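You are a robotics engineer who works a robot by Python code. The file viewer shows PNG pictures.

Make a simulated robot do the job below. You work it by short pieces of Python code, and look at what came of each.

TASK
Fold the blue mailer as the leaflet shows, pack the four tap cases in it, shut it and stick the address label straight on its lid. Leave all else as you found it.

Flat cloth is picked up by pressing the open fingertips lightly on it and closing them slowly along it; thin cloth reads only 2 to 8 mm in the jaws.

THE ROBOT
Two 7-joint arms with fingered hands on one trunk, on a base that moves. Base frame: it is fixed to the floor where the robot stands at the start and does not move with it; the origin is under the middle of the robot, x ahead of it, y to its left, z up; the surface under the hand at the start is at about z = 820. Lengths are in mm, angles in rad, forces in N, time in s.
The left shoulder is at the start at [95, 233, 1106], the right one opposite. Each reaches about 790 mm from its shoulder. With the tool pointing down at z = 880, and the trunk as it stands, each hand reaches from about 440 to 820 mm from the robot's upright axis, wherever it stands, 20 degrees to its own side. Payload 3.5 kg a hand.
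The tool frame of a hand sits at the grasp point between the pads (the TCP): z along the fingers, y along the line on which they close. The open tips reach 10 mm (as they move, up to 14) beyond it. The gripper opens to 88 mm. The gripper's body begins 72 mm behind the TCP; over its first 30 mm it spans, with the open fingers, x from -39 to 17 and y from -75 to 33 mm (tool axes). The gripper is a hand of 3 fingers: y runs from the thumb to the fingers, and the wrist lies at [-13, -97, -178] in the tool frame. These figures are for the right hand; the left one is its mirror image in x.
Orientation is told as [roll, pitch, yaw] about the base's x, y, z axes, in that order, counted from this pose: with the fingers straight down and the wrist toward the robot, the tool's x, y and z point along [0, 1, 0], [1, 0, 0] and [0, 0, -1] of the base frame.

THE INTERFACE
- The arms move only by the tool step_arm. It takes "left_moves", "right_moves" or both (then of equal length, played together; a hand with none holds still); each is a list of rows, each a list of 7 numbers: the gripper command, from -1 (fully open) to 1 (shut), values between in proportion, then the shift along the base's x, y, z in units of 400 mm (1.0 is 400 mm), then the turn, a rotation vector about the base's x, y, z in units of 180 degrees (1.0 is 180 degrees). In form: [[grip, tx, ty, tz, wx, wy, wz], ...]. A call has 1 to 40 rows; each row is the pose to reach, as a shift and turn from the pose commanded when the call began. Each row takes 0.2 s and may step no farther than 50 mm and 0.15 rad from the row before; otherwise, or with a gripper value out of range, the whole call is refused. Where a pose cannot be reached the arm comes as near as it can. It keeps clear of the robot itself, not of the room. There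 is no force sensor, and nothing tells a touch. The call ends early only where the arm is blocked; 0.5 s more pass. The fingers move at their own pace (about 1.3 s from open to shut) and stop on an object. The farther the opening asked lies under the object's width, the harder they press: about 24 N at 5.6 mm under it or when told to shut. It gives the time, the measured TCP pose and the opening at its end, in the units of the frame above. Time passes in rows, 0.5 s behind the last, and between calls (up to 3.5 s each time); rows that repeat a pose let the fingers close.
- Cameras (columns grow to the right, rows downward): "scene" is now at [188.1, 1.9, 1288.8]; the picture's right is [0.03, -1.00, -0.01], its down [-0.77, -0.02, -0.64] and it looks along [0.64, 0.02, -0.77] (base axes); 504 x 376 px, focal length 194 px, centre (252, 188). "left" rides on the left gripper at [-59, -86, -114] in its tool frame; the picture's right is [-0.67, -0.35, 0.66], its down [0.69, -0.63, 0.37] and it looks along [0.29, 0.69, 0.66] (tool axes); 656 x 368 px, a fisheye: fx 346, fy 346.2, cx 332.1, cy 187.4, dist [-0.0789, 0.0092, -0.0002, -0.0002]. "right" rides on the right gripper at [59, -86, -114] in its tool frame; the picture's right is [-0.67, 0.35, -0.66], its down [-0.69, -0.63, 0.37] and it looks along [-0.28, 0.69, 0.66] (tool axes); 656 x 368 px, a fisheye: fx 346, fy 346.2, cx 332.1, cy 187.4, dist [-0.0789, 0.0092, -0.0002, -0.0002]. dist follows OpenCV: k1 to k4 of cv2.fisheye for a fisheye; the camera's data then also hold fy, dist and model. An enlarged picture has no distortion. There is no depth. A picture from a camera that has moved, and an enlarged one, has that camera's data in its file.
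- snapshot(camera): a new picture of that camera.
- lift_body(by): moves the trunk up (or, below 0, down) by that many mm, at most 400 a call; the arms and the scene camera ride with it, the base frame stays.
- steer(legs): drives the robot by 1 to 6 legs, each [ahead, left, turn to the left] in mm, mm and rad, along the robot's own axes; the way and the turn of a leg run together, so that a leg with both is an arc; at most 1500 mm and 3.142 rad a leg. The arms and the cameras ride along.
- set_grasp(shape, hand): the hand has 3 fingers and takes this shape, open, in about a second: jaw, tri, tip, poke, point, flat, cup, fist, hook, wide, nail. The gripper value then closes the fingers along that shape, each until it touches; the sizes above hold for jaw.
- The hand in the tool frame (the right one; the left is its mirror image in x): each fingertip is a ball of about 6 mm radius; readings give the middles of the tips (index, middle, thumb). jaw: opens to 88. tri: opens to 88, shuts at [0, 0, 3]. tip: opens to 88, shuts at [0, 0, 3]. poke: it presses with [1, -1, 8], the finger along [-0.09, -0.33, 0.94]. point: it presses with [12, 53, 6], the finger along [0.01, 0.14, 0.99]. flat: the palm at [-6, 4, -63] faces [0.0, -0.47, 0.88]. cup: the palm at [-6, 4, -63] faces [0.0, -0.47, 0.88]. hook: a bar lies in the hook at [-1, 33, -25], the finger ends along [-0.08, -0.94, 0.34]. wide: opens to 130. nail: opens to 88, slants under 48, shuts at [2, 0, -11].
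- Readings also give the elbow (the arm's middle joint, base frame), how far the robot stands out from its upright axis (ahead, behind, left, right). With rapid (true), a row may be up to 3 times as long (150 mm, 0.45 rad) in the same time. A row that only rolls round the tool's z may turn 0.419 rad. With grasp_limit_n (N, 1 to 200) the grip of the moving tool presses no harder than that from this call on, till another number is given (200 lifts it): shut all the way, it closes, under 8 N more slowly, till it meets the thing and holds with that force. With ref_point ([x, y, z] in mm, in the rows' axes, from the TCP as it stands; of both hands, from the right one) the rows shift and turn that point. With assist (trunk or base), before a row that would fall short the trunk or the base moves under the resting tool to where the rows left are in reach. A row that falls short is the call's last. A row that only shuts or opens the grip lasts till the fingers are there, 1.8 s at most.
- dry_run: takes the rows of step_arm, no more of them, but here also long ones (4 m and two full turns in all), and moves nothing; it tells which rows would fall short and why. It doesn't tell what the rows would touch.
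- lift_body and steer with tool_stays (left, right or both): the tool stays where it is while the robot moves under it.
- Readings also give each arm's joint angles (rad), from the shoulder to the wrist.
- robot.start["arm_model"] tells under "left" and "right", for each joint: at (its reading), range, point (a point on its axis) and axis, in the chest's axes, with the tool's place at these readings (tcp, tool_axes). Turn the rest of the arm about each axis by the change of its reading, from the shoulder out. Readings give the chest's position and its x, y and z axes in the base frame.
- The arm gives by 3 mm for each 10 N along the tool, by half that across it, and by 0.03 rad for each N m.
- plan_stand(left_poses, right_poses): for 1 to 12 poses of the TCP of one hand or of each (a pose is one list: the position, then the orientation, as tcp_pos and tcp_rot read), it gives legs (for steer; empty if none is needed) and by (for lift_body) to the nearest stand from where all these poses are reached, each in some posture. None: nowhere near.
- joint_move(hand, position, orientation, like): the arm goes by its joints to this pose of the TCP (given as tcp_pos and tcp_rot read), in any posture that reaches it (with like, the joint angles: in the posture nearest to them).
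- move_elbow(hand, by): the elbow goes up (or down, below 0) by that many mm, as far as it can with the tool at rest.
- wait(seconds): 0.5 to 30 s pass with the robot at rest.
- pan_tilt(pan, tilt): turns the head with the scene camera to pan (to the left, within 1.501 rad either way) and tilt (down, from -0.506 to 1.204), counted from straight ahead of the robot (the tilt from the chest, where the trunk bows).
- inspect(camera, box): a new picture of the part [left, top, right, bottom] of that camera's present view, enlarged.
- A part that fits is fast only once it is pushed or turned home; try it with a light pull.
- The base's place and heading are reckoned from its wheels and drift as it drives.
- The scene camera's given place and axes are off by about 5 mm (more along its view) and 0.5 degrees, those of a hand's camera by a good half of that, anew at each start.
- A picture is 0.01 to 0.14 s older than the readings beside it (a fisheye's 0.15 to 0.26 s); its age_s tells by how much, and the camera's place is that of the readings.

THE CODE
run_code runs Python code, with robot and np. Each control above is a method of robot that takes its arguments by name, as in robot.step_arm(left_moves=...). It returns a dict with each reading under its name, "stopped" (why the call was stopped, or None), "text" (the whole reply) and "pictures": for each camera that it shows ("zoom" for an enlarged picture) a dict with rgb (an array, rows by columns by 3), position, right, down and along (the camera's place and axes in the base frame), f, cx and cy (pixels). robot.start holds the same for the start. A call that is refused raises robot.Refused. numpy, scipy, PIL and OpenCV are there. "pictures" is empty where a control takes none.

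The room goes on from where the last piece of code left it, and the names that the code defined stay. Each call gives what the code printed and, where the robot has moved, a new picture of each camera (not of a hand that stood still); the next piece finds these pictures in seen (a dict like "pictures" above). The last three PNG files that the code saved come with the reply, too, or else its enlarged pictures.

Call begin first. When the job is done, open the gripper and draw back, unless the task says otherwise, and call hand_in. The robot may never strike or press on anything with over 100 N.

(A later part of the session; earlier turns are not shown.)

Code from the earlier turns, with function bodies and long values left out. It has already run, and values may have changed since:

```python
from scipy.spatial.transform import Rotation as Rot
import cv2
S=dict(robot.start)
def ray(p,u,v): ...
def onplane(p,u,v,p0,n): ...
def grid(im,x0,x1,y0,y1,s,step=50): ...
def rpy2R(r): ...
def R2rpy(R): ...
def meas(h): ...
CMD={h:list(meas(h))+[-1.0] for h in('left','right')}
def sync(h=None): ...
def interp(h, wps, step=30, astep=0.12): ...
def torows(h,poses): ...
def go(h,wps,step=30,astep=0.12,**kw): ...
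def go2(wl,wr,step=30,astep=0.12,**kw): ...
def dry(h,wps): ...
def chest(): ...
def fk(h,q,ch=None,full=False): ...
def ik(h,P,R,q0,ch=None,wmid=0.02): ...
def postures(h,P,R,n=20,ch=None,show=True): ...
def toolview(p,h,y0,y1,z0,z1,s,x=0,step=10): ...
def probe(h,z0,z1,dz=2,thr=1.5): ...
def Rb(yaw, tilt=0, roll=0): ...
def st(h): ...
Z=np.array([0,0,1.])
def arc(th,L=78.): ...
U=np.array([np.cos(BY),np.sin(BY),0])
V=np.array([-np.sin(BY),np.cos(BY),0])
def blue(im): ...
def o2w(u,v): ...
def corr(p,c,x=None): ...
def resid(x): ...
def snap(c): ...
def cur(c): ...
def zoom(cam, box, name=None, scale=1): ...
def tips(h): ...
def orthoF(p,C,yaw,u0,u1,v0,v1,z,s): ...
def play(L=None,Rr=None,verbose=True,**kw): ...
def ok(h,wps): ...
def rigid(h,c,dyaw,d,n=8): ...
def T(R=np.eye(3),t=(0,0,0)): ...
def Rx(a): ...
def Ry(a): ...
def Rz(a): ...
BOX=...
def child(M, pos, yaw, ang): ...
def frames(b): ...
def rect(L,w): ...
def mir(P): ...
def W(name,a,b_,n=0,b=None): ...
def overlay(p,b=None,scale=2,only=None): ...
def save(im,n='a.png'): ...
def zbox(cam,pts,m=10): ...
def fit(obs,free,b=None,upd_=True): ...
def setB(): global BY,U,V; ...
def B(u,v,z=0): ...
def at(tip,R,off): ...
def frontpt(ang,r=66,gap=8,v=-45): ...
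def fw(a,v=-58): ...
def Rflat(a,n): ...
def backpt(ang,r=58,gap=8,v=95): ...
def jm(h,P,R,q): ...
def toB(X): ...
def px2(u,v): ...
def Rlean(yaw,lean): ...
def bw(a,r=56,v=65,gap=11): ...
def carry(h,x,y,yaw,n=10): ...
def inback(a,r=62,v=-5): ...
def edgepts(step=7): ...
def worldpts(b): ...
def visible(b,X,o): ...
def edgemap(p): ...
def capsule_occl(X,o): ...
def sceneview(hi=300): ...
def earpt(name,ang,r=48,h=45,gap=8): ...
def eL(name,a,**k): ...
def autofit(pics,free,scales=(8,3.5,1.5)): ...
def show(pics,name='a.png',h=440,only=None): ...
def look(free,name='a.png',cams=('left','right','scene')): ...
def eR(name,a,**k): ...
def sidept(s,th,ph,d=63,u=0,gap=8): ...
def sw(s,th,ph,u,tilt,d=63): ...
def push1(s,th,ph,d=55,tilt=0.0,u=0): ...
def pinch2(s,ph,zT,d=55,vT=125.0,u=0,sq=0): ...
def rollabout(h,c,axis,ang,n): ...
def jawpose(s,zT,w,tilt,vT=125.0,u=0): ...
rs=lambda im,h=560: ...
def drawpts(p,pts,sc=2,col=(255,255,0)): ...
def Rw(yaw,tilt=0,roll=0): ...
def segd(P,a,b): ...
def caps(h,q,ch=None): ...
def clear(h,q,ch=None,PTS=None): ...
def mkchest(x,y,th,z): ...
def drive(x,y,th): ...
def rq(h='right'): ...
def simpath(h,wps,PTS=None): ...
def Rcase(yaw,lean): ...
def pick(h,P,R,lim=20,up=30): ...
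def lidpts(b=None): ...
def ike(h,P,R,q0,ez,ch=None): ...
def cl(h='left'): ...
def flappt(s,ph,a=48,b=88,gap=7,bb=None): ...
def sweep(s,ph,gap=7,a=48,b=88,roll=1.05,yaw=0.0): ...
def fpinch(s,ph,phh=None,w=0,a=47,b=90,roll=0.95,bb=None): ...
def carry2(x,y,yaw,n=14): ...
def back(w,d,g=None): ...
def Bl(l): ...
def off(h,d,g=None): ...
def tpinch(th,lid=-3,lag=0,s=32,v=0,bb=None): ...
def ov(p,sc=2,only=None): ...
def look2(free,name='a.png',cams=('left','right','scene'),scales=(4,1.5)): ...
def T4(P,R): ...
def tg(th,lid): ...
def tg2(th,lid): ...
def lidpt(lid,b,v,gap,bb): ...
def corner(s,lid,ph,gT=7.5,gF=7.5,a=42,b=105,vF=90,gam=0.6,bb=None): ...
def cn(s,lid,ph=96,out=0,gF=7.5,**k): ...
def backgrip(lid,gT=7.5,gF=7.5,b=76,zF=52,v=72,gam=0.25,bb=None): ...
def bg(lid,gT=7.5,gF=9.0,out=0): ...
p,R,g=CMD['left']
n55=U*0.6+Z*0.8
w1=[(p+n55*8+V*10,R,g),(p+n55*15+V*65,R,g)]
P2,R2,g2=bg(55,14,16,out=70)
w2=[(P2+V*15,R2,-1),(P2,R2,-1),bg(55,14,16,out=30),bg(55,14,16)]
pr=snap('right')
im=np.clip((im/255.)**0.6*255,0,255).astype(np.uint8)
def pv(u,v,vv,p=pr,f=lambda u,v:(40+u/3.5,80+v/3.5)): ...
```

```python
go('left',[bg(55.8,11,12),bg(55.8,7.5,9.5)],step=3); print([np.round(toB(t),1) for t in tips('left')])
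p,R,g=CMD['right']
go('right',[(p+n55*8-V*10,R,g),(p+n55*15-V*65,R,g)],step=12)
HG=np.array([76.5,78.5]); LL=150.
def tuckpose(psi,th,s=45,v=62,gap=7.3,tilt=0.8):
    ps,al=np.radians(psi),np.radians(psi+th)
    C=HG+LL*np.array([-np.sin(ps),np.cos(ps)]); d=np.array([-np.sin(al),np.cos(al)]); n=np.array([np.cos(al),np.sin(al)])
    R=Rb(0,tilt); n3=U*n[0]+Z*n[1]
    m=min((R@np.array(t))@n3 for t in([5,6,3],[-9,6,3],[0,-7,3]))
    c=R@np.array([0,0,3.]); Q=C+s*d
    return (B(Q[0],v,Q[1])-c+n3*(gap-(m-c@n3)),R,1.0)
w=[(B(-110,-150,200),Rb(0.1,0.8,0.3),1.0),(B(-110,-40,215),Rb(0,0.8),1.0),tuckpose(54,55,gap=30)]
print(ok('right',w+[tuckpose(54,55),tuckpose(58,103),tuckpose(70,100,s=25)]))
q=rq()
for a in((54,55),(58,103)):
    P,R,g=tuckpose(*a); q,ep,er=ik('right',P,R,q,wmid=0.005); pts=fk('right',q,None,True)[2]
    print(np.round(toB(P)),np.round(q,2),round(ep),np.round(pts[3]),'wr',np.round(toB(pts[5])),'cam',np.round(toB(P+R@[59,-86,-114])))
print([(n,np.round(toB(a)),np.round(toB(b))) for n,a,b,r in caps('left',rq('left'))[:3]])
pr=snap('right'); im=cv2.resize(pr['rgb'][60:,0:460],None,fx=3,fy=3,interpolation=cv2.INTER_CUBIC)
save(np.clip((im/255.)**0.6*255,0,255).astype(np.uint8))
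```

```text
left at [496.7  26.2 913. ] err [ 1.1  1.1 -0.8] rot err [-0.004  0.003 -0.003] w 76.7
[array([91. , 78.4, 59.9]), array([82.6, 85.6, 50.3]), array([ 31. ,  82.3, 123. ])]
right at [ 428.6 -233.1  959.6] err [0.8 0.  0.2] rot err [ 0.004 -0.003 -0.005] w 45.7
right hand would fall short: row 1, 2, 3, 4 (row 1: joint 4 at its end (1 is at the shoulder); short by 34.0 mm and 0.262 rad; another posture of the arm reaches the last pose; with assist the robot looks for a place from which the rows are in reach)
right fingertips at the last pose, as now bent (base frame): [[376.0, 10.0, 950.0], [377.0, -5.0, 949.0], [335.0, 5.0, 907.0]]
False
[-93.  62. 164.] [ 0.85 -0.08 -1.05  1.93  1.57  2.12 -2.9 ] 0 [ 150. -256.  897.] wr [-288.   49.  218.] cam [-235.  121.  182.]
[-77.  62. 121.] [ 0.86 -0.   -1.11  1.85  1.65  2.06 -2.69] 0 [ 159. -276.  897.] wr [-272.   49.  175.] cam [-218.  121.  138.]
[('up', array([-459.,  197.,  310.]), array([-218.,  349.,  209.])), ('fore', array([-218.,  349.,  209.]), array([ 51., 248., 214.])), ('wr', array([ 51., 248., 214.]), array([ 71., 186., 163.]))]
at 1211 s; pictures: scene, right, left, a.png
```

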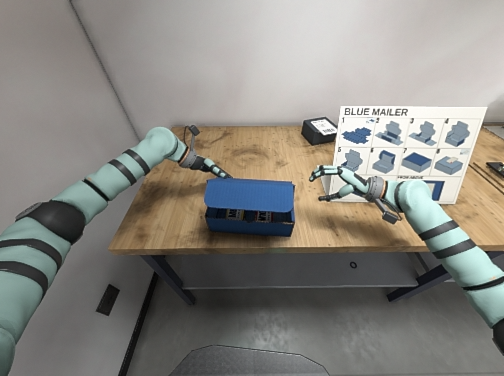

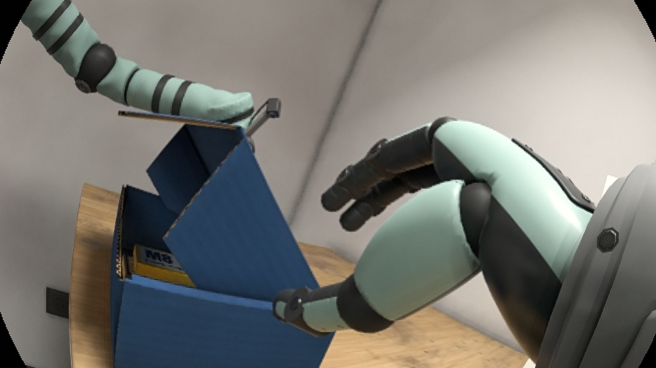

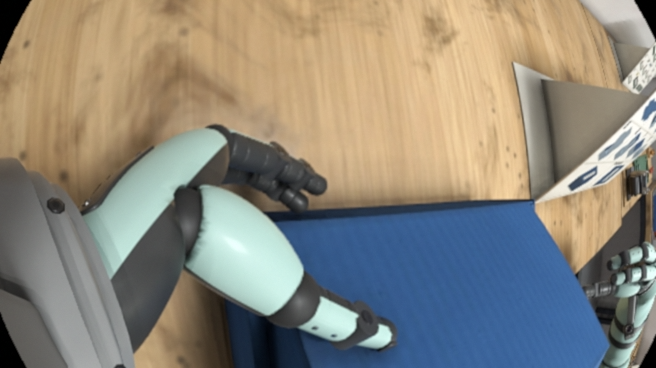

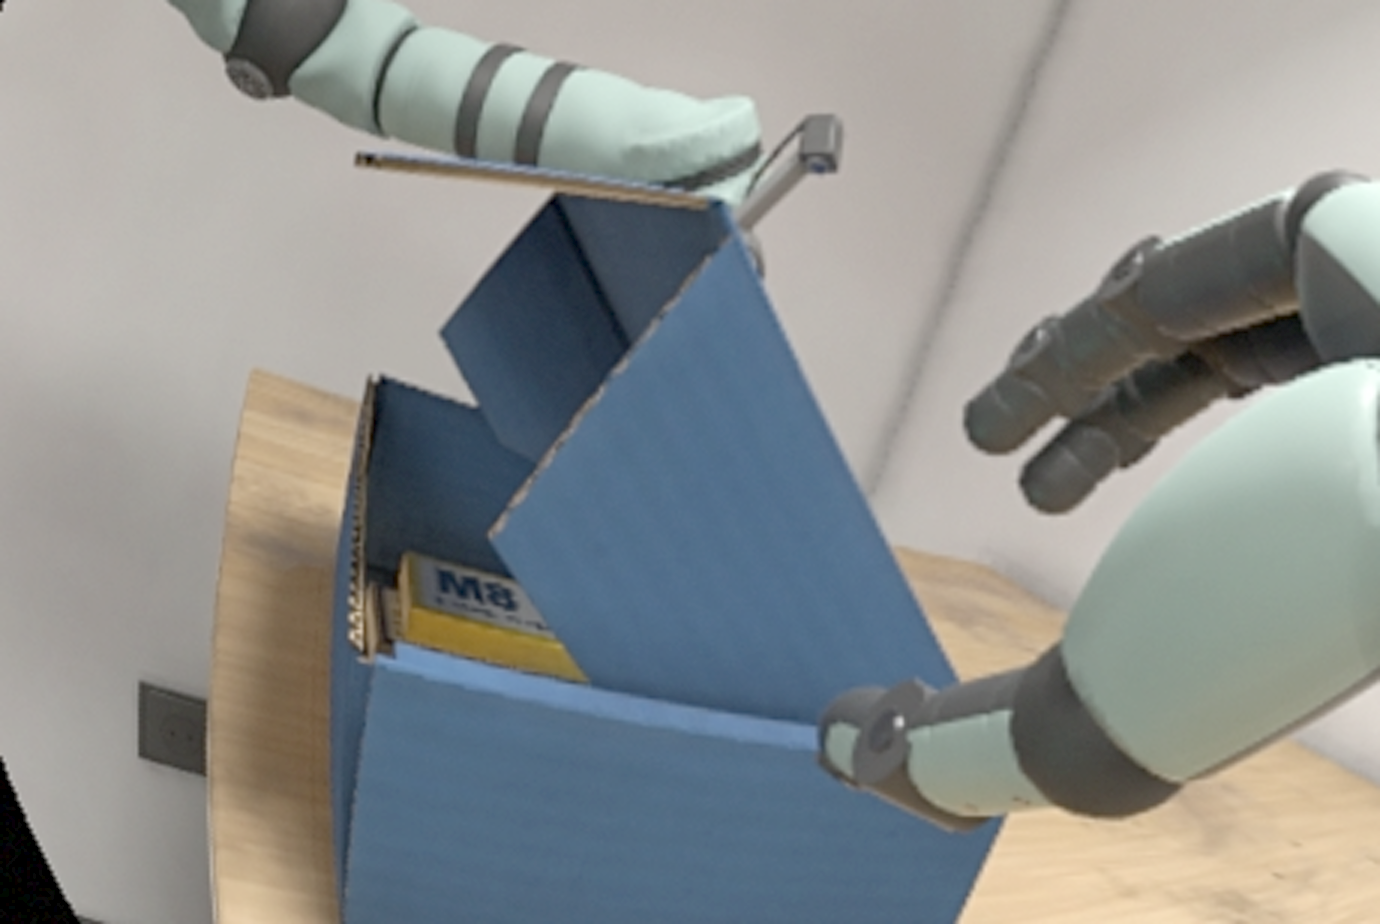

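```python
RT=Rb(0.85,0.75,0.25)
def tuckpose(psi,th,s=45,v=58,gap=7.3,R=None):
    R=RT if R is None else R
    ps,al=np.radians(psi),np.radians(psi+th)
    C=HG+LL*np.array([-np.sin(ps),np.cos(ps)]); d=np.array([-np.sin(al),np.cos(al)]); n=np.array([np.cos(al),np.sin(al)])
    n3=U*n[0]+Z*n[1]
    m=min((R@np.array(t))@n3 for t in([5,6,3],[-9,6,3],[0,-7,3]))
    c=R@np.array([0,0,3.]); Q=C+s*d
    return (B(Q[0],v,Q[1])-c+n3*(gap-(m-c@n3)),R,1.0)
print(np.round(RT.T,2))
f3=lambda u,v:(u/3,60+v/3)
print('lid corner',pv(722,205,-109,pr,f3),'flap',pv(492,535,-110,pr,f3),'tip',pv(358,159,0,pr,f3),'front',pv(355,645,-116,pr,f3))
w=[(B(-50,-175,215),Rb(0.7,0.75,0.4),1.0),(B(-85,-40,215),RT,1.0),tuckpose(52,55,gap=32)]
good=ok('right',w+[tuckpose(54,55),tuckpose(58,103),tuckpose(70,100,s=25)]); print(good)
q=rq()
for a in((54,55),(58,103)):
    P,R,g=tuckpose(*a); q,ep,er=ik('right',P,R,q,wmid=0.005); pts=fk('right',q,None,True)[2]
    print(np.round(toB(P)),np.round(q,2),round(ep),np.round(pts[3]),'wr',np.round(toB(pts[5])),'cam',np.round(toB(P+R@[59,-86,-114])))
if good: go('right',w,step=22); print(rq(),S['right_elbow'])
```

```text
[[-0.84  0.52  0.18]
 [ 0.49  0.55  0.68]
 [ 0.25  0.66 -0.71]]
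lid corner [ -36.3 -109.   175.7] flap [ -58.3 -110.   105.6] tip [-109.1    0.   158.2] front [ -80.7 -116.    79.5]
True
[-92.  56. 164.] [ 0.84  0.5  -0.76  2.11  0.7  -0.81  0.81] 0 [ 180. -428.  928.] wr [-172. -121.  222.] cam [-211.  -36.  197.]
[-82.  56. 123.] [ 0.8   0.52 -0.83  2.02  0.61 -0.64  0.76] 0 [ 170. -434.  922.] wr [-162. -121.  181.] cam [-201.  -36.  156.]
right at [ 3.4030e+02 -9.0000e-01  1.0161e+03] err [ 1.   0.2 -0.2] rot err [ 0.001 -0.001 -0.001] w 0.0
[ 0.908  0.511 -0.749  2.166  0.731 -0.902  0.909] [196.1, -425.4, 944.1]
at 1214 s; pictures: scene, right
```

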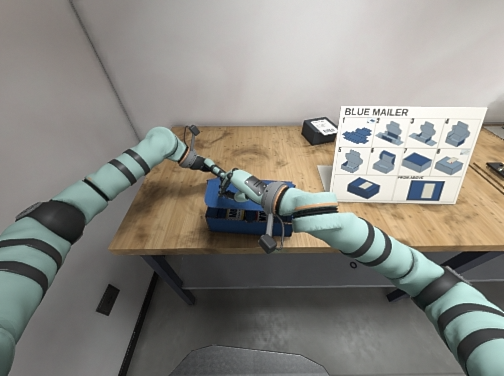

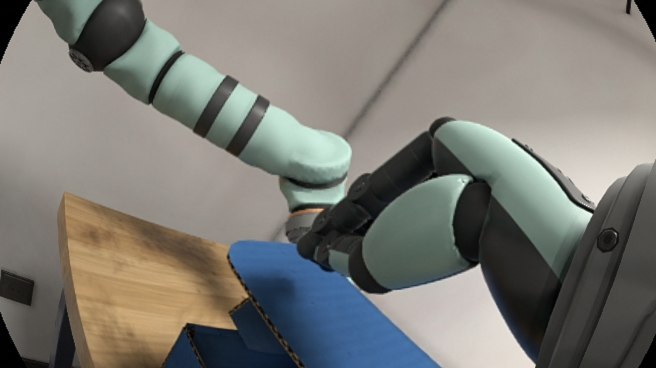

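```python
print(st('left')); 
def psiT():
    t=toB(tips('left')[2]); d=np.array([t[0],t[2]])-HG; r=np.linalg.norm(d)
    return round(np.degrees(np.arctan2(-d[0],d[1])+np.arcsin(7.3/r)),1),round(r,1)
print([np.round(toB(t),1) for t in tips('left')],psiT())
z=zbox('left',[B(40,82,120),B(10,60,130),B(85,100,50),B(90,60,60)],15); save(z['rgb'])
```

```text
left cmd [495.6  25.1 913.8] err [1.1 1.3 0.2] rot [-0.005  0.005 -0.005] tips [[-5.1, 42.8, 2.7], [10.0, 44.2, 3.3], [0.1, -43.3, 3.3]]
[array([91.8, 79. , 61.3]), array([82.5, 85.7, 51.3]), array([ 31.7,  81.6, 123.2])] (np.float64(51.7), np.float64(63.3))
at 1214 s; pictures: a.png
```

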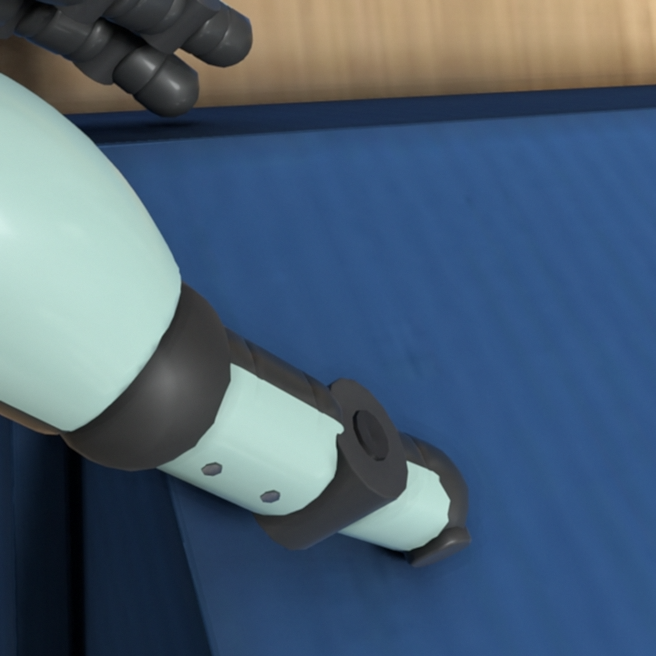

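```python
seq=[(50,55,14),(50,55,7.3),(51,62,7.3),(52,70,7.3),(53,78,7.3),(54,86,7.3)]
wr=[tuckpose(a,b,gap=g,s=47) for a,b,g in seq]; wl=[bg(a+6.5,7.5,7.0) for a,b,g in seq]
assert ok('left',wl) and ok('right',wr)
for a,b in zip(wl,wr): go2([a],[b],step=7,verbose=False)
print(st('left'));print(st('right'))
def sidelook():
    zr=zbox('right',[B(-110,115,70),B(-30,115,170),B(-110,40,70),B(-60,40,170)],10)
    zs=zbox('scene',[B(-110,125,0),B(-110,-125,0),B(0,125,180),B(0,-125,180)],3)
    g=lambda im: np.clip((im/255.)**0.65*255,0,255).astype(np.uint8)
    save(np.hstack([g(rs(zr['rgb'],656)),g(rs(zs['rgb'],656))])); return zr,zs
zr,zs=sidelook()
```

```text
left cmd [492.5  25.1 911.9] err [0.6 1.1 1.4] rot [-0.004  0.005  0.002] tips [[-5.3, 43.2, 3.2], [9.2, 42.8, 3.1], [0.4, -44.0, 3.2]]
right cmd [348.9  -1.1 964.1] err [-1.2  1.2 -0.7] rot [-0.    -0.002 -0.002] tips [[3.7, -5.0, -0.1], [-9.8, 0.6, 2.3], [-1.7, 6.0, -2.0]]
at 1220 s; pictures: scene, right, left, a.png
```

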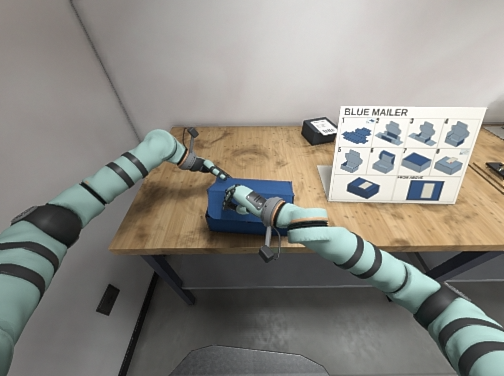

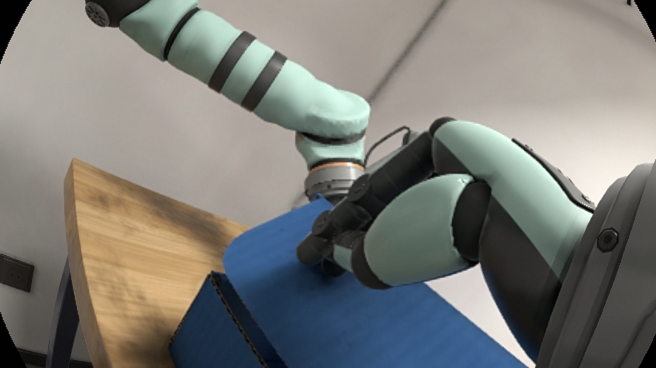

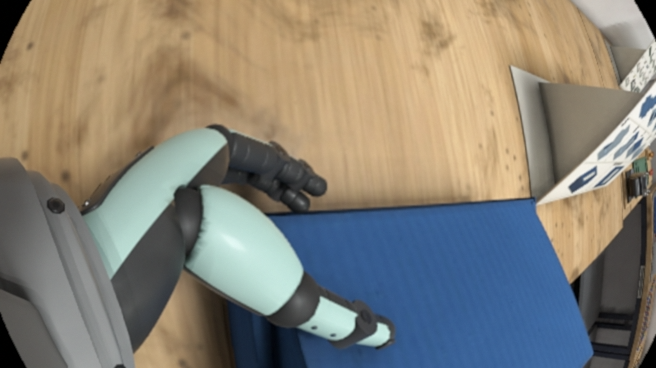

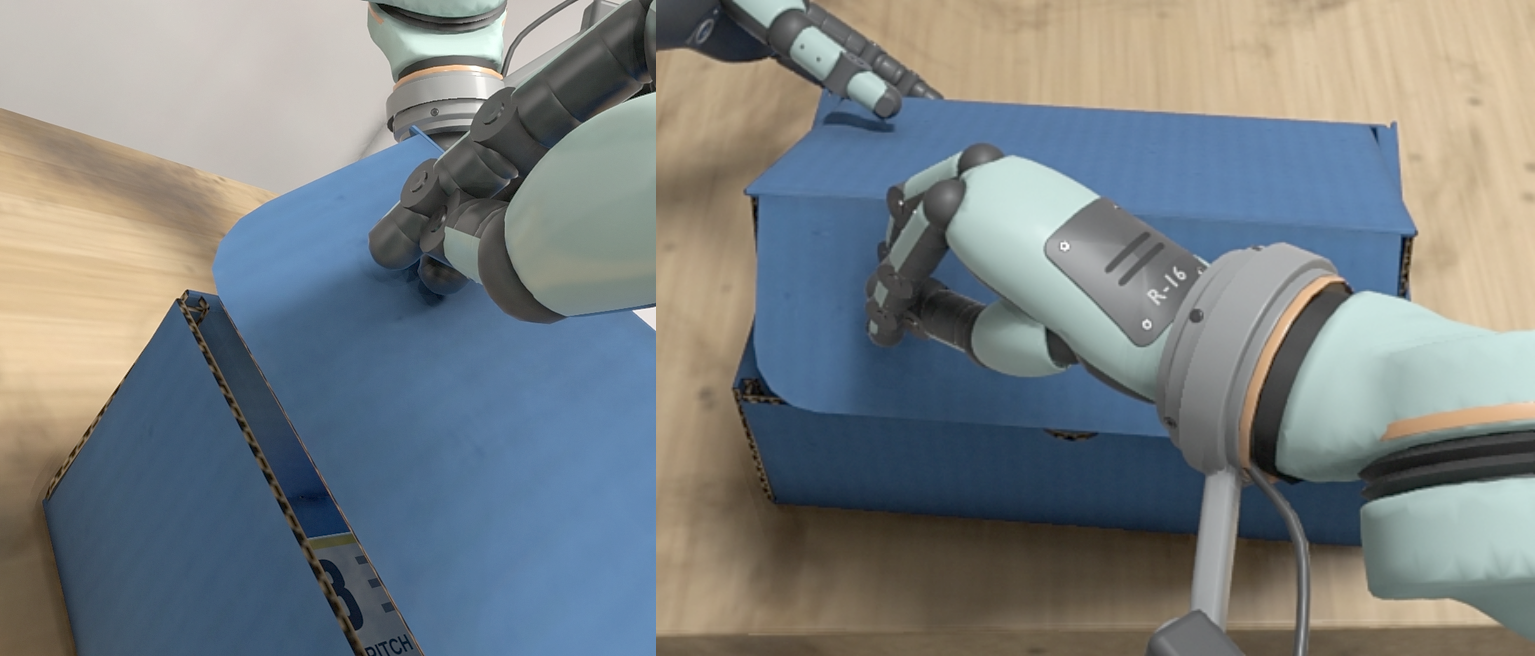

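```python
def uz(obs):
    A=np.zeros((2,2));b=np.zeros(2)
    for p,u,v in obs:
        o,d=ray(p,u,v); o=toB(o)[[0,2]]; d=np.array([d@U,d[2]]); d/=np.linalg.norm(d); M=np.eye(2)-np.outer(d,d); A+=M;b+=M@o
    return np.round(np.linalg.solve(A,b),1)
ks=zs['rgb'].shape[0]/656; I=lambda u,v:(u,v)
print('lid corner',pv(415,128,109,zr,I),'front top',pv(181,297,116,zr,I),'tip end',pv(228,312,84,zr,I))
print('tip',uz([(zr,350,528),(zs,(900-656)*ks,418*ks)]),'crease',uz([(zr,415,128),(zs,(900-656)*ks,203*ks)]),'front',uz([(zr,305,540),(zs,(765-656)*ks,398*ks)]))
print([np.round(toB(t),1) for t in tips('right')],psiT())
```

```text
lid corner [-54.6 109.  154.7] front top [-85.1 116.   79.4] tip end [-97.1  84.   98.4]
tip [-93.3  95.4] crease [-50.1 154.1] front [-70.7  67.8]
[array([-93.1,  56.3, 138.2]), array([-78.4,  54. , 137.9]), array([-83.7,  58.4, 146.1])] (np.float64(55.8), np.float64(66.2))
at 1220 s; pictures: none, as the robot has not moved
```

```python
go2([bg(63,7.5,6.5)],[off('right',U*4.5-Z*3)],step=3,verbose=False)
go2([bg(64,7.5,6.5)],[off('right',U*4.5-Z*2.5)],step=3,verbose=False)
print(st('left'));print(st('right'))
zr,zs=sidelook(); print([np.round(toB(t),1) for t in tips('right')],psiT())
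```

```text
left cmd [490.9  25.1 910.4] err [0.7 2.9 0.3] rot [-0.002 -0.006  0.003] tips [[-4.7, 42.6, 2.8], [8.5, 41.9, 3.8], [0.0, -43.1, 2.8]]
right cmd [357.9  -1.2 958.6] err [-2.2 -1.  -0.6] rot [0.    0.001 0.002] tips [[3.7, -5.0, -0.1], [-9.7, -1.0, 2.2], [-1.7, 6.0, -2.0]]
[array([-85.1,  54.1, 132.8]), array([-71.3,  50.9, 131.5]), array([-75.7,  56.1, 140.7])] (np.float64(60.1), np.float64(65.0))
at 1222 s; pictures: scene, right, left, a.png
```

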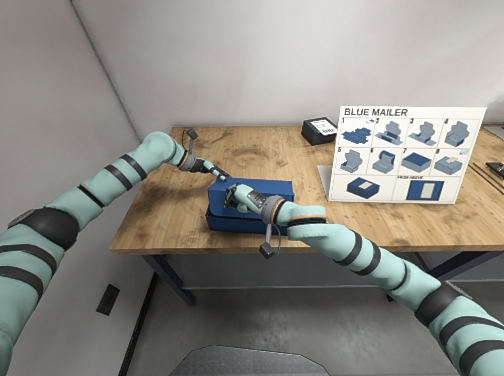

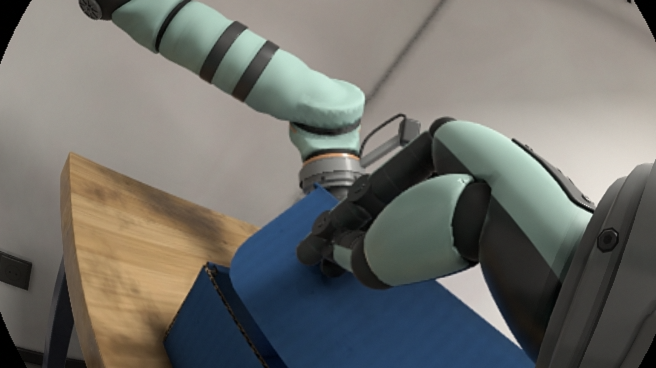

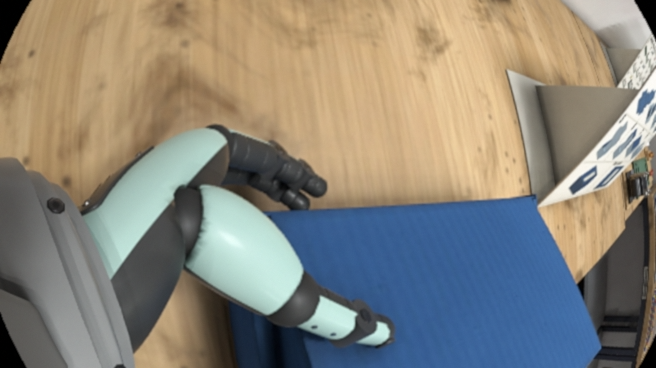

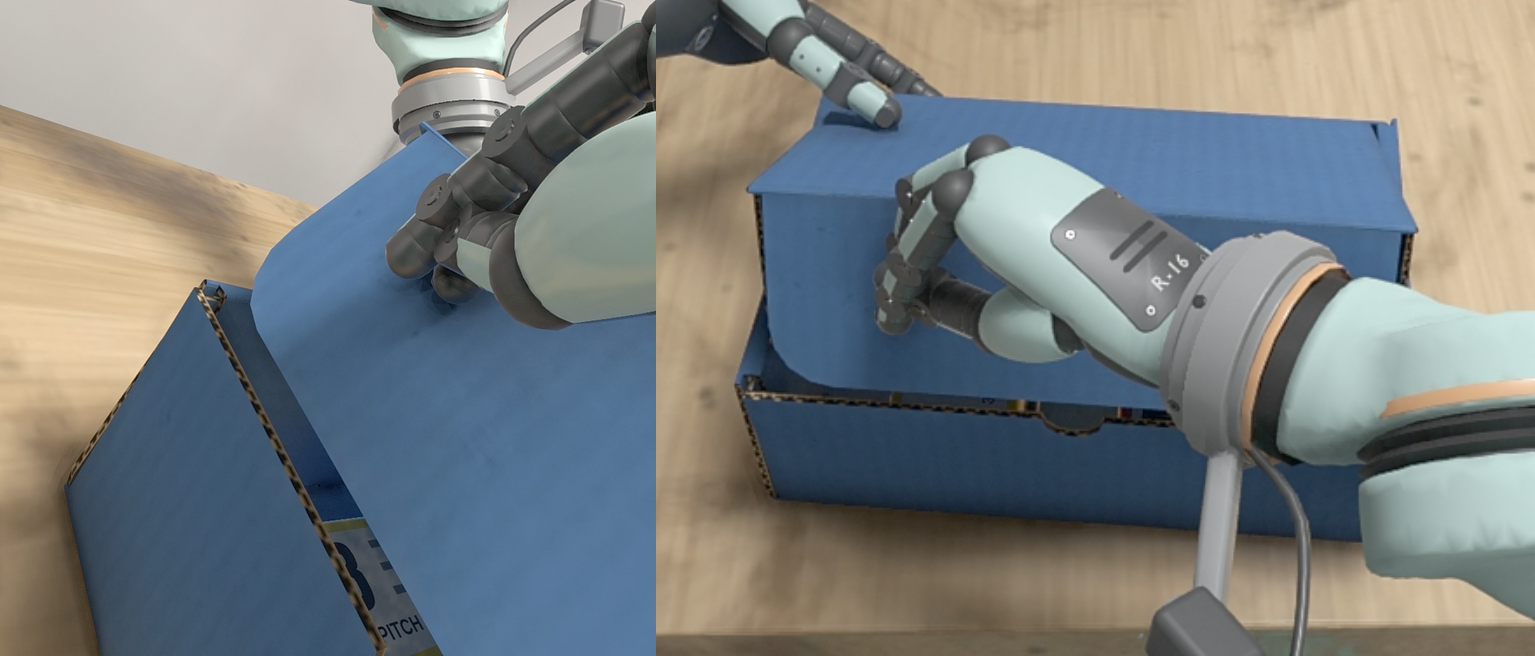

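```python
def meas_tip(rt,st_,rf,sf,rc=None):
    t=uz([(zr,*rt),(zs,(st_[0]-656)*ks,st_[1]*ks)]); f=uz([(zr,*rf),(zs,(sf[0]-656)*ks,sf[1]*ks)])
    print('tip',t,'wall',f,'diff',t-f,'r tip',np.linalg.norm(t-HG).round(1),'r wall',np.linalg.norm(f-HG).round(1))
meas_tip((362,518),(900,392),(318,520),(900,403))
print('lid corner',pv(424,124,109,zr,I),'front top',pv(199,288,116,zr,I),'tip end',pv(257,329,84,zr,I))
```

```text
tip [-76.7  86. ] wall [-72.5  73. ] diff [-4.2 13. ] r tip 153.4 r wall 149.1
lid corner [-53.5 109.  155.7] front top [-82.6 116.   81.2] tip end [-85.2  84.   92.7]
at 1222 s; pictures: none, as the robot has not moved
```

```python
go('right',[off('right',U*4-Z*1.5)],step=2,verbose=False)
print(st('right'))
zr,zs=sidelook(); print([np.round(toB(t),1) for t in tips('right')],psiT())
```

```text
right cmd [361.9  -1.2 957.1] err [-2.9 -0.1  2. ] rot [ 0.003 -0.004  0.   ] tips [[3.7, -5.0, -0.1], [-9.9, -1.3, 0.6], [-0.9, 6.0, -1.9]]
[array([-81.8,  55. , 133.9]), array([-68.4,  50.5, 133.5]), array([-73.1,  57.5, 141.9])] (np.float64(60.5), np.float64(49.7))
at 1223 s; pictures: scene, right, left, a.png
```

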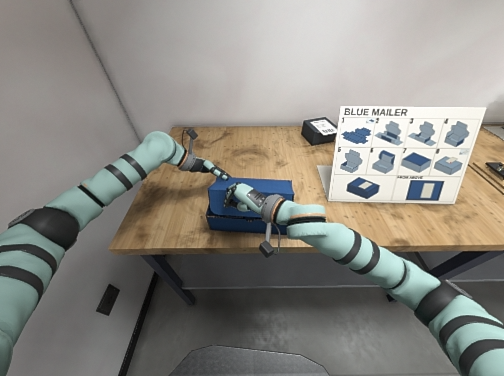

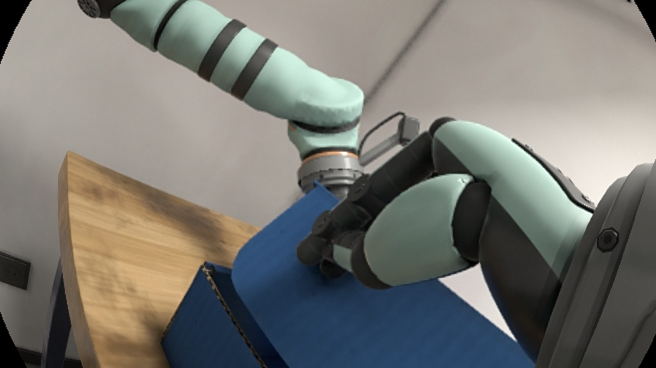

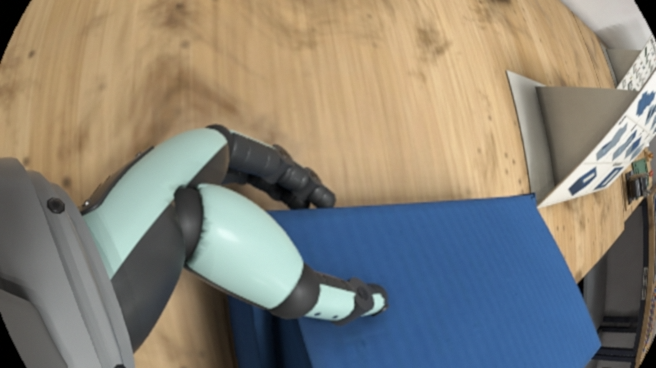

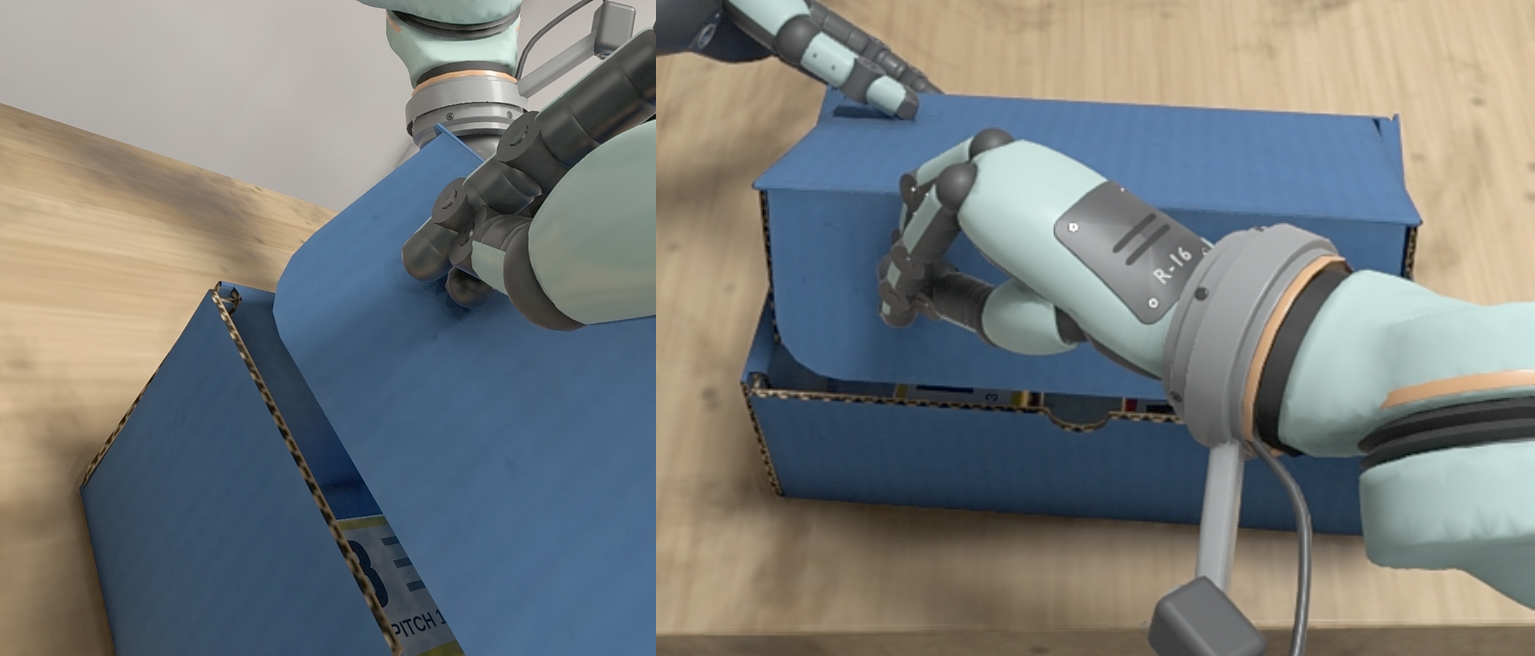

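```python
print(st('left'),S['left_width'],CMD['left'][2],[np.round(toB(t),1) for t in tips('left')])
meas_tip((383,515),(900,383),(336,520),(900,401))
print('lid corner',pv(439,125,109,zr,I),'front top',pv(215,289,116,zr,I),'tip end',pv(279,339,84,zr,I))
```

```text
left cmd [490.9  25.1 910.4] err [2.1 2.2 0.7] rot [-0.004 -0.004  0.005] tips [[-5.5, 31.9, 3.9], [8.9, 42.8, 2.6], [-2.9, -28.9, 3.8]] 63.8 -0.6376869868680055 [array([82.8, 79. , 68.7]), array([82.3, 87. , 52.5]), array([ 37.3,  80.3, 109.1])]
tip [-74.8  88.4] wall [-75.4  78.5] diff [0.6 9.9] r tip 151.6 r wall 151.9
lid corner [-49.3 109.  156.1] front top [-78.5 116.   80.2] tip end [-76.9  84.   89.1]
at 1223 s; pictures: none, as the robot has not moved
```

```python
go('right',[off('right',U*3-Z*1)],step=2,verbose=False)
zr,zs=sidelook(); print([np.round(toB(t),1) for t in tips('right')])
import shutil; shutil.copy('a.png','b.png')
HG=np.array([79.5,78.5]); c=B(HG[0],0,HG[1]); p,R,g=CMD['right']
def swing(p,deg): return Rot.from_rotvec(-V*np.radians(deg)).as_matrix()@(p-c)+c
print(toB(p),toB(swing(p,5)))
go('right',[(swing(p,d),R,g) for d in(1.5,3,4.5,6)],step=3)
zr,zs=sidelook(); print([np.round(toB(t),1) for t in tips('right')],psiT())
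```

```text
[array([-78.8,  55.5, 132.3]), array([-64.6,  50.8, 130.6]), array([-70.1,  58. , 140.3])]
[-70.3  56.  133.6] [-74.6  56.  120.3]
right at [358.2  -0.  943.2] err [-1.8  1.2  3.1] rot err [ 0.002 -0.007 -0.001] w 0.0
[array([-82.6,  56.3, 118. ]), array([-68.4,  51.6, 116.3]), array([-73.9,  58.8, 126. ])] (np.float64(60.5), np.float64(66.5))
at 1226 s; pictures: scene, right, left, b.png, a.png
```

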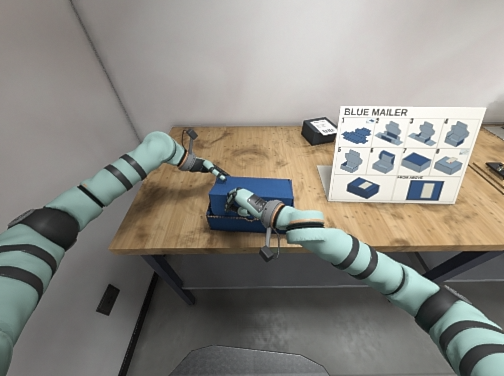

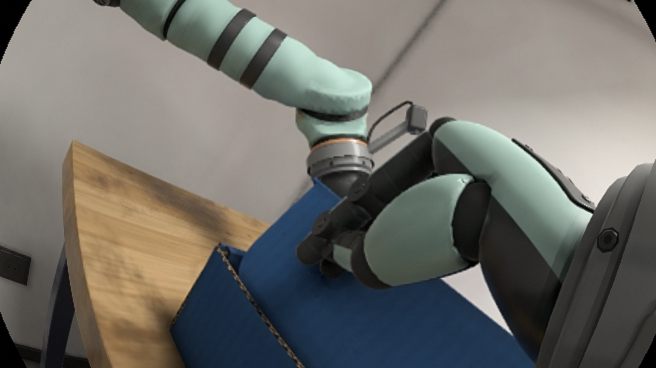

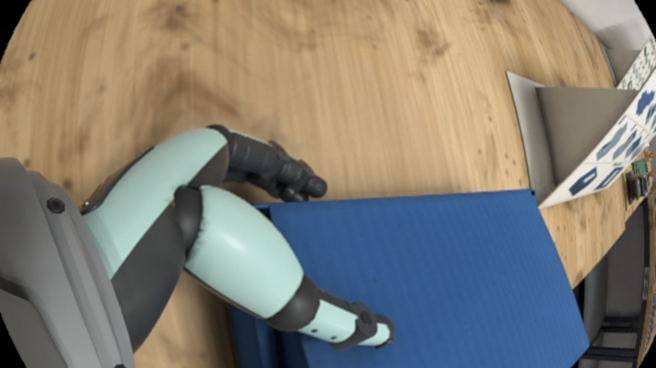

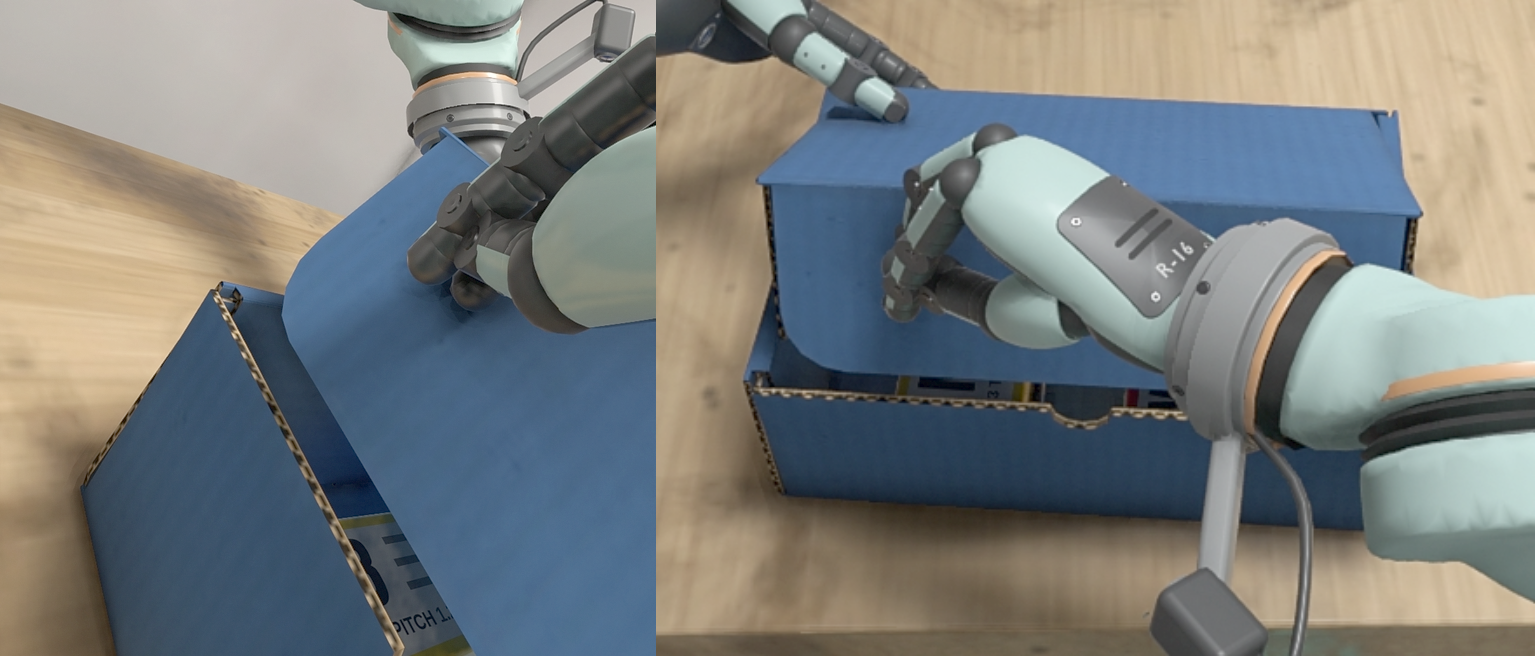

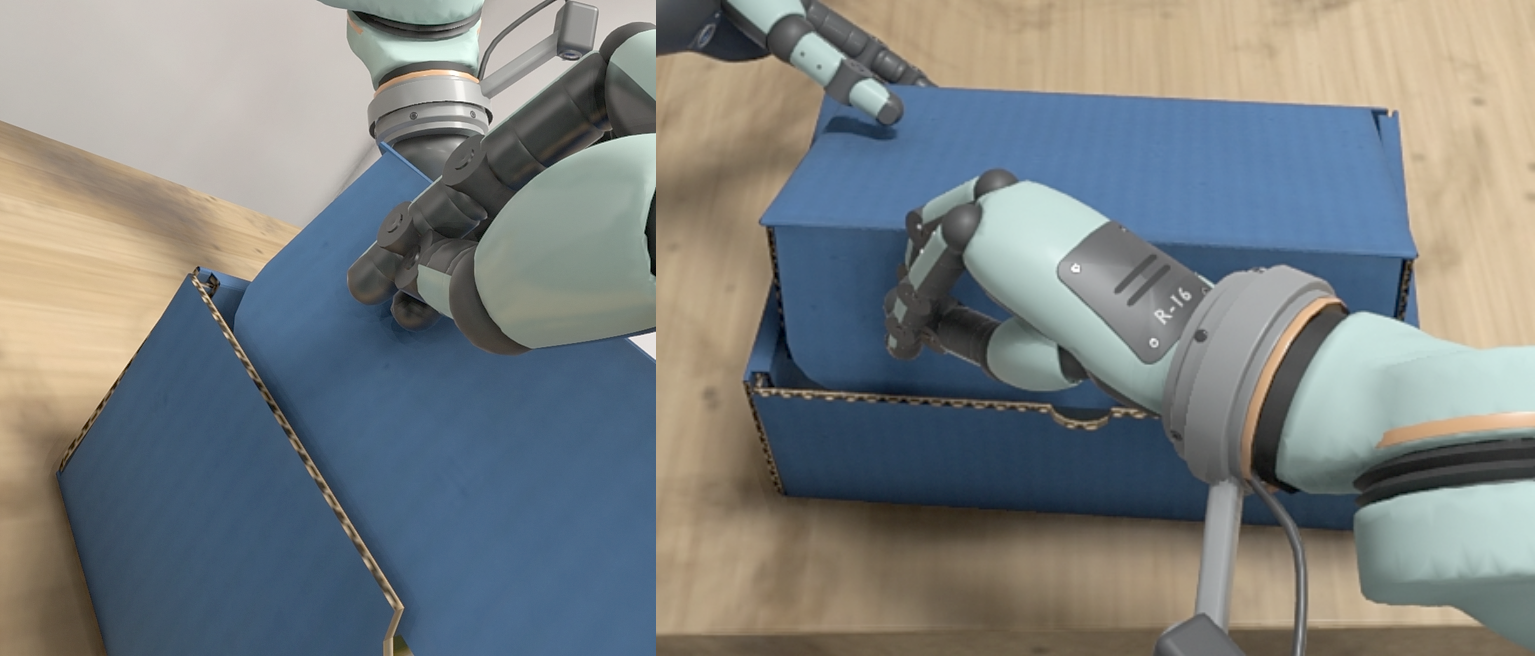

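```python
BOX.update(x=439); setB(); HG=np.array([76.5,78.5]); c=B(HG[0],0,HG[1])
p,R,g=CMD['right']
wr=[(swing(p,d)-U*d*0.15,R,g) for d in(2,4,6)]; wl=[bg(l,7.5,10) for l in(70,73.5,77)]
go2(wl,wr,step=3); print(psiT())
go('right',[off('right',-U*6+Z*2),off('right',-U*25+Z*15)],step=4)
zr,zs=sidelook(); print(psiT())
```

```text
left at [493.9  27.2 905.5] err [1.2 2.1 1.5] rot err [-0.    -0.006  0.004] w 71.2
right at [353.6  -1.2 925.2] err [-2.2 -0.   1.5] rot err [ 0.003 -0.006 -0.   ] w 0.0
(np.float64(72.5), np.float64(65.1))
right at [3.319e+02 6.000e-01 9.384e+02] err [ 1.1  1.7 -0.3] rot err [ 0.     0.001 -0.   ] w 0.0
(np.float64(72.2), np.float64(64.0))
at 1229 s; pictures: scene, right, left, a.png
```

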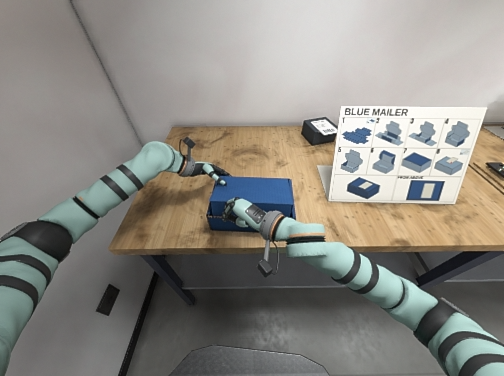

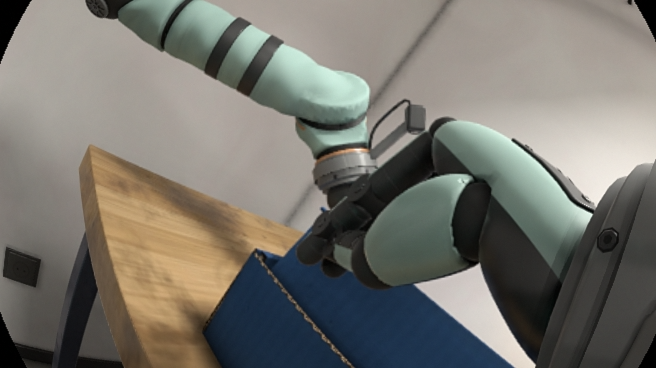

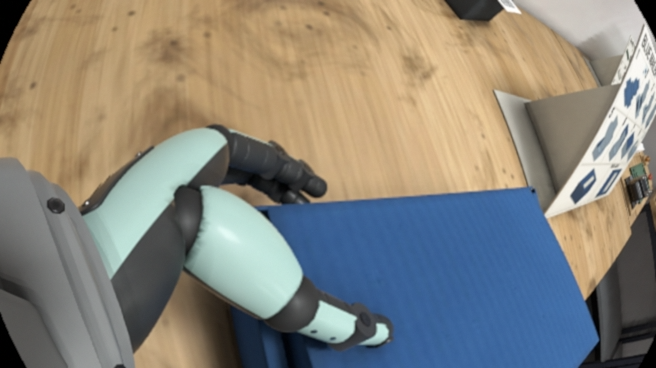

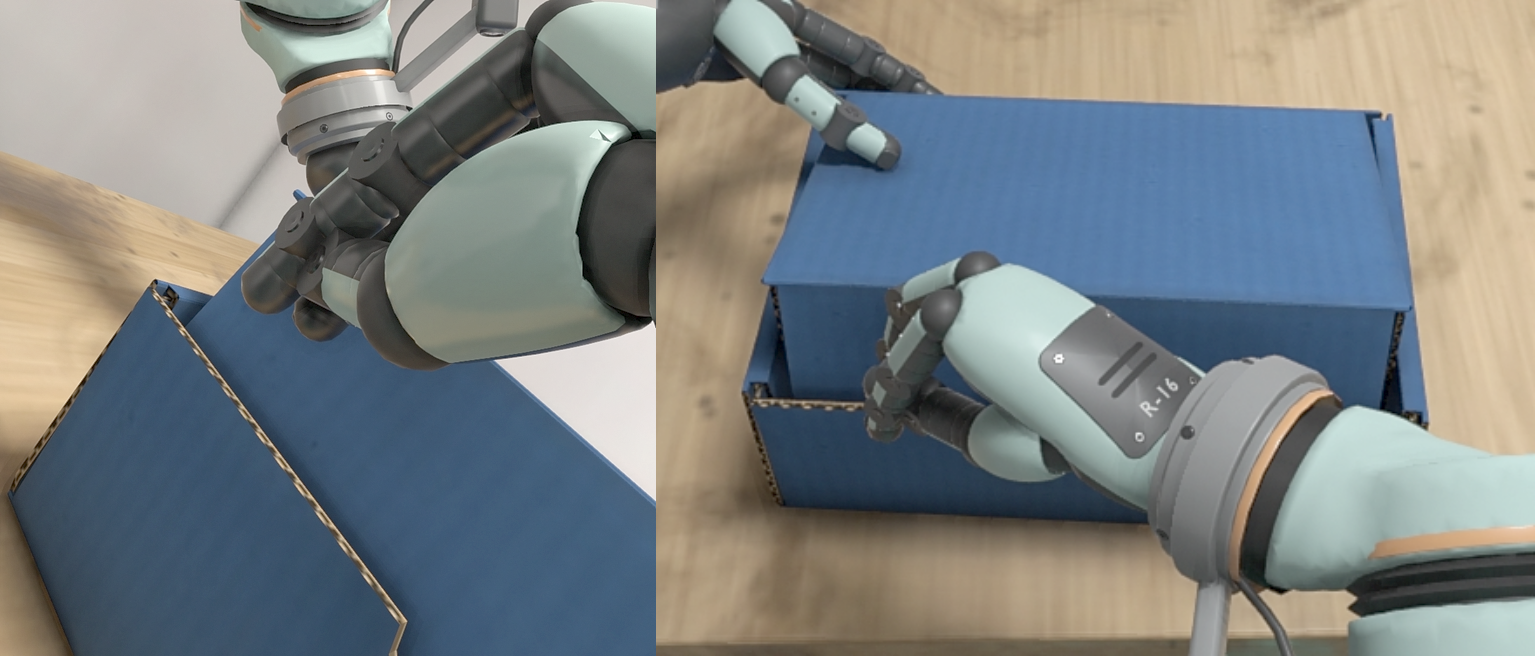

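```python
RP=Rb(0.8,0.2)
w=[(B(-105,40,165),RT,1.0),(B(-45,0,165),RP,1.0),(B(-45,0,135),RP,1.0),(B(-48,0,115),RP,1.0)]
assert ok('right',w+[(B(-50,0,85),RP,1.0)])
go('right',w[:3],step=20); go('right',w[3:],step=5)
p,R,g=CMD['left']
go('left',[(p+Z*6+U*3,R,-1.0),(p+Z*8+U*3-R[:,2]*65,R,-1.0)],step=12)
# side view for the left camera
wl=[(B(10,215,150),Rb(-0.5,0,-0.9),-1.0),(B(0,205,105),Rb(-0.6,0.35,-0.9),-1.0)]; assert ok('left',wl); go('left',wl,step=20)
for z in(105,97,92):
    go('right',[(B(-50,0,z),RP,1.0)],step=4)
print([np.round(toB(t),1) for t in tips('right')])
def toplook(name='a.png'):
    zl=zbox('left',[B(-85,120,40),B(85,120,40),B(-85,-120,110),B(85,-120,90),B(-85,120,110)],4)
    zs=zbox('scene',[B(-90,125,0),B(-90,-125,0),B(85,125,100),B(85,-125,100)],3)
    g=lambda im: np.clip((im/255.)**0.7*255,0,255).astype(np.uint8)
    save(np.hstack([g(rs(zl['rgb'],656)),g(rs(zs['rgb'],656))]),name); return zl,zs
zl,zs=toplook()
```

```text
right at [395.8 -57.1 955.7] err [ 1.8  0.2 -1.8] rot err [-0.001 -0.004  0.001] w 0.0
right at [391.4 -55.9 936.4] err [ 0.4  1.4 -1.1] rot err [-0.001 -0.004  0.001] w 0.0
left at [513.9  82.  938.7] err [ 1.2 -0.   0.4] rot err [-0.002  0.     0.002] w 80.7
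left at [440.7 147.7 927. ] err [ 0.9  0.2 -0.5] rot err [-0.003  0.003  0.001] w 80.7
right at [390.1 -56.7 927.3] err [ 1.1  0.6 -0.2] rot err [-0.001 -0.001  0.002] w 0.0
right at [389.3 -56.2 920.7] err [0.3 1.1 1.2] rot err [-0.001 -0.004  0.001] w 0.0
right at [390.7 -57.3 914.3] err [ 1.7  0.  -0.2] rot err [-0.001 -0.004  0.001] w 0.0
[array([-54.4,  -1. ,  90.9]), array([-41.7,  -7. ,  89.6]), array([-43.3,   2. ,  94.2])]
at 1242 s; pictures: scene, right, left, a.png
```

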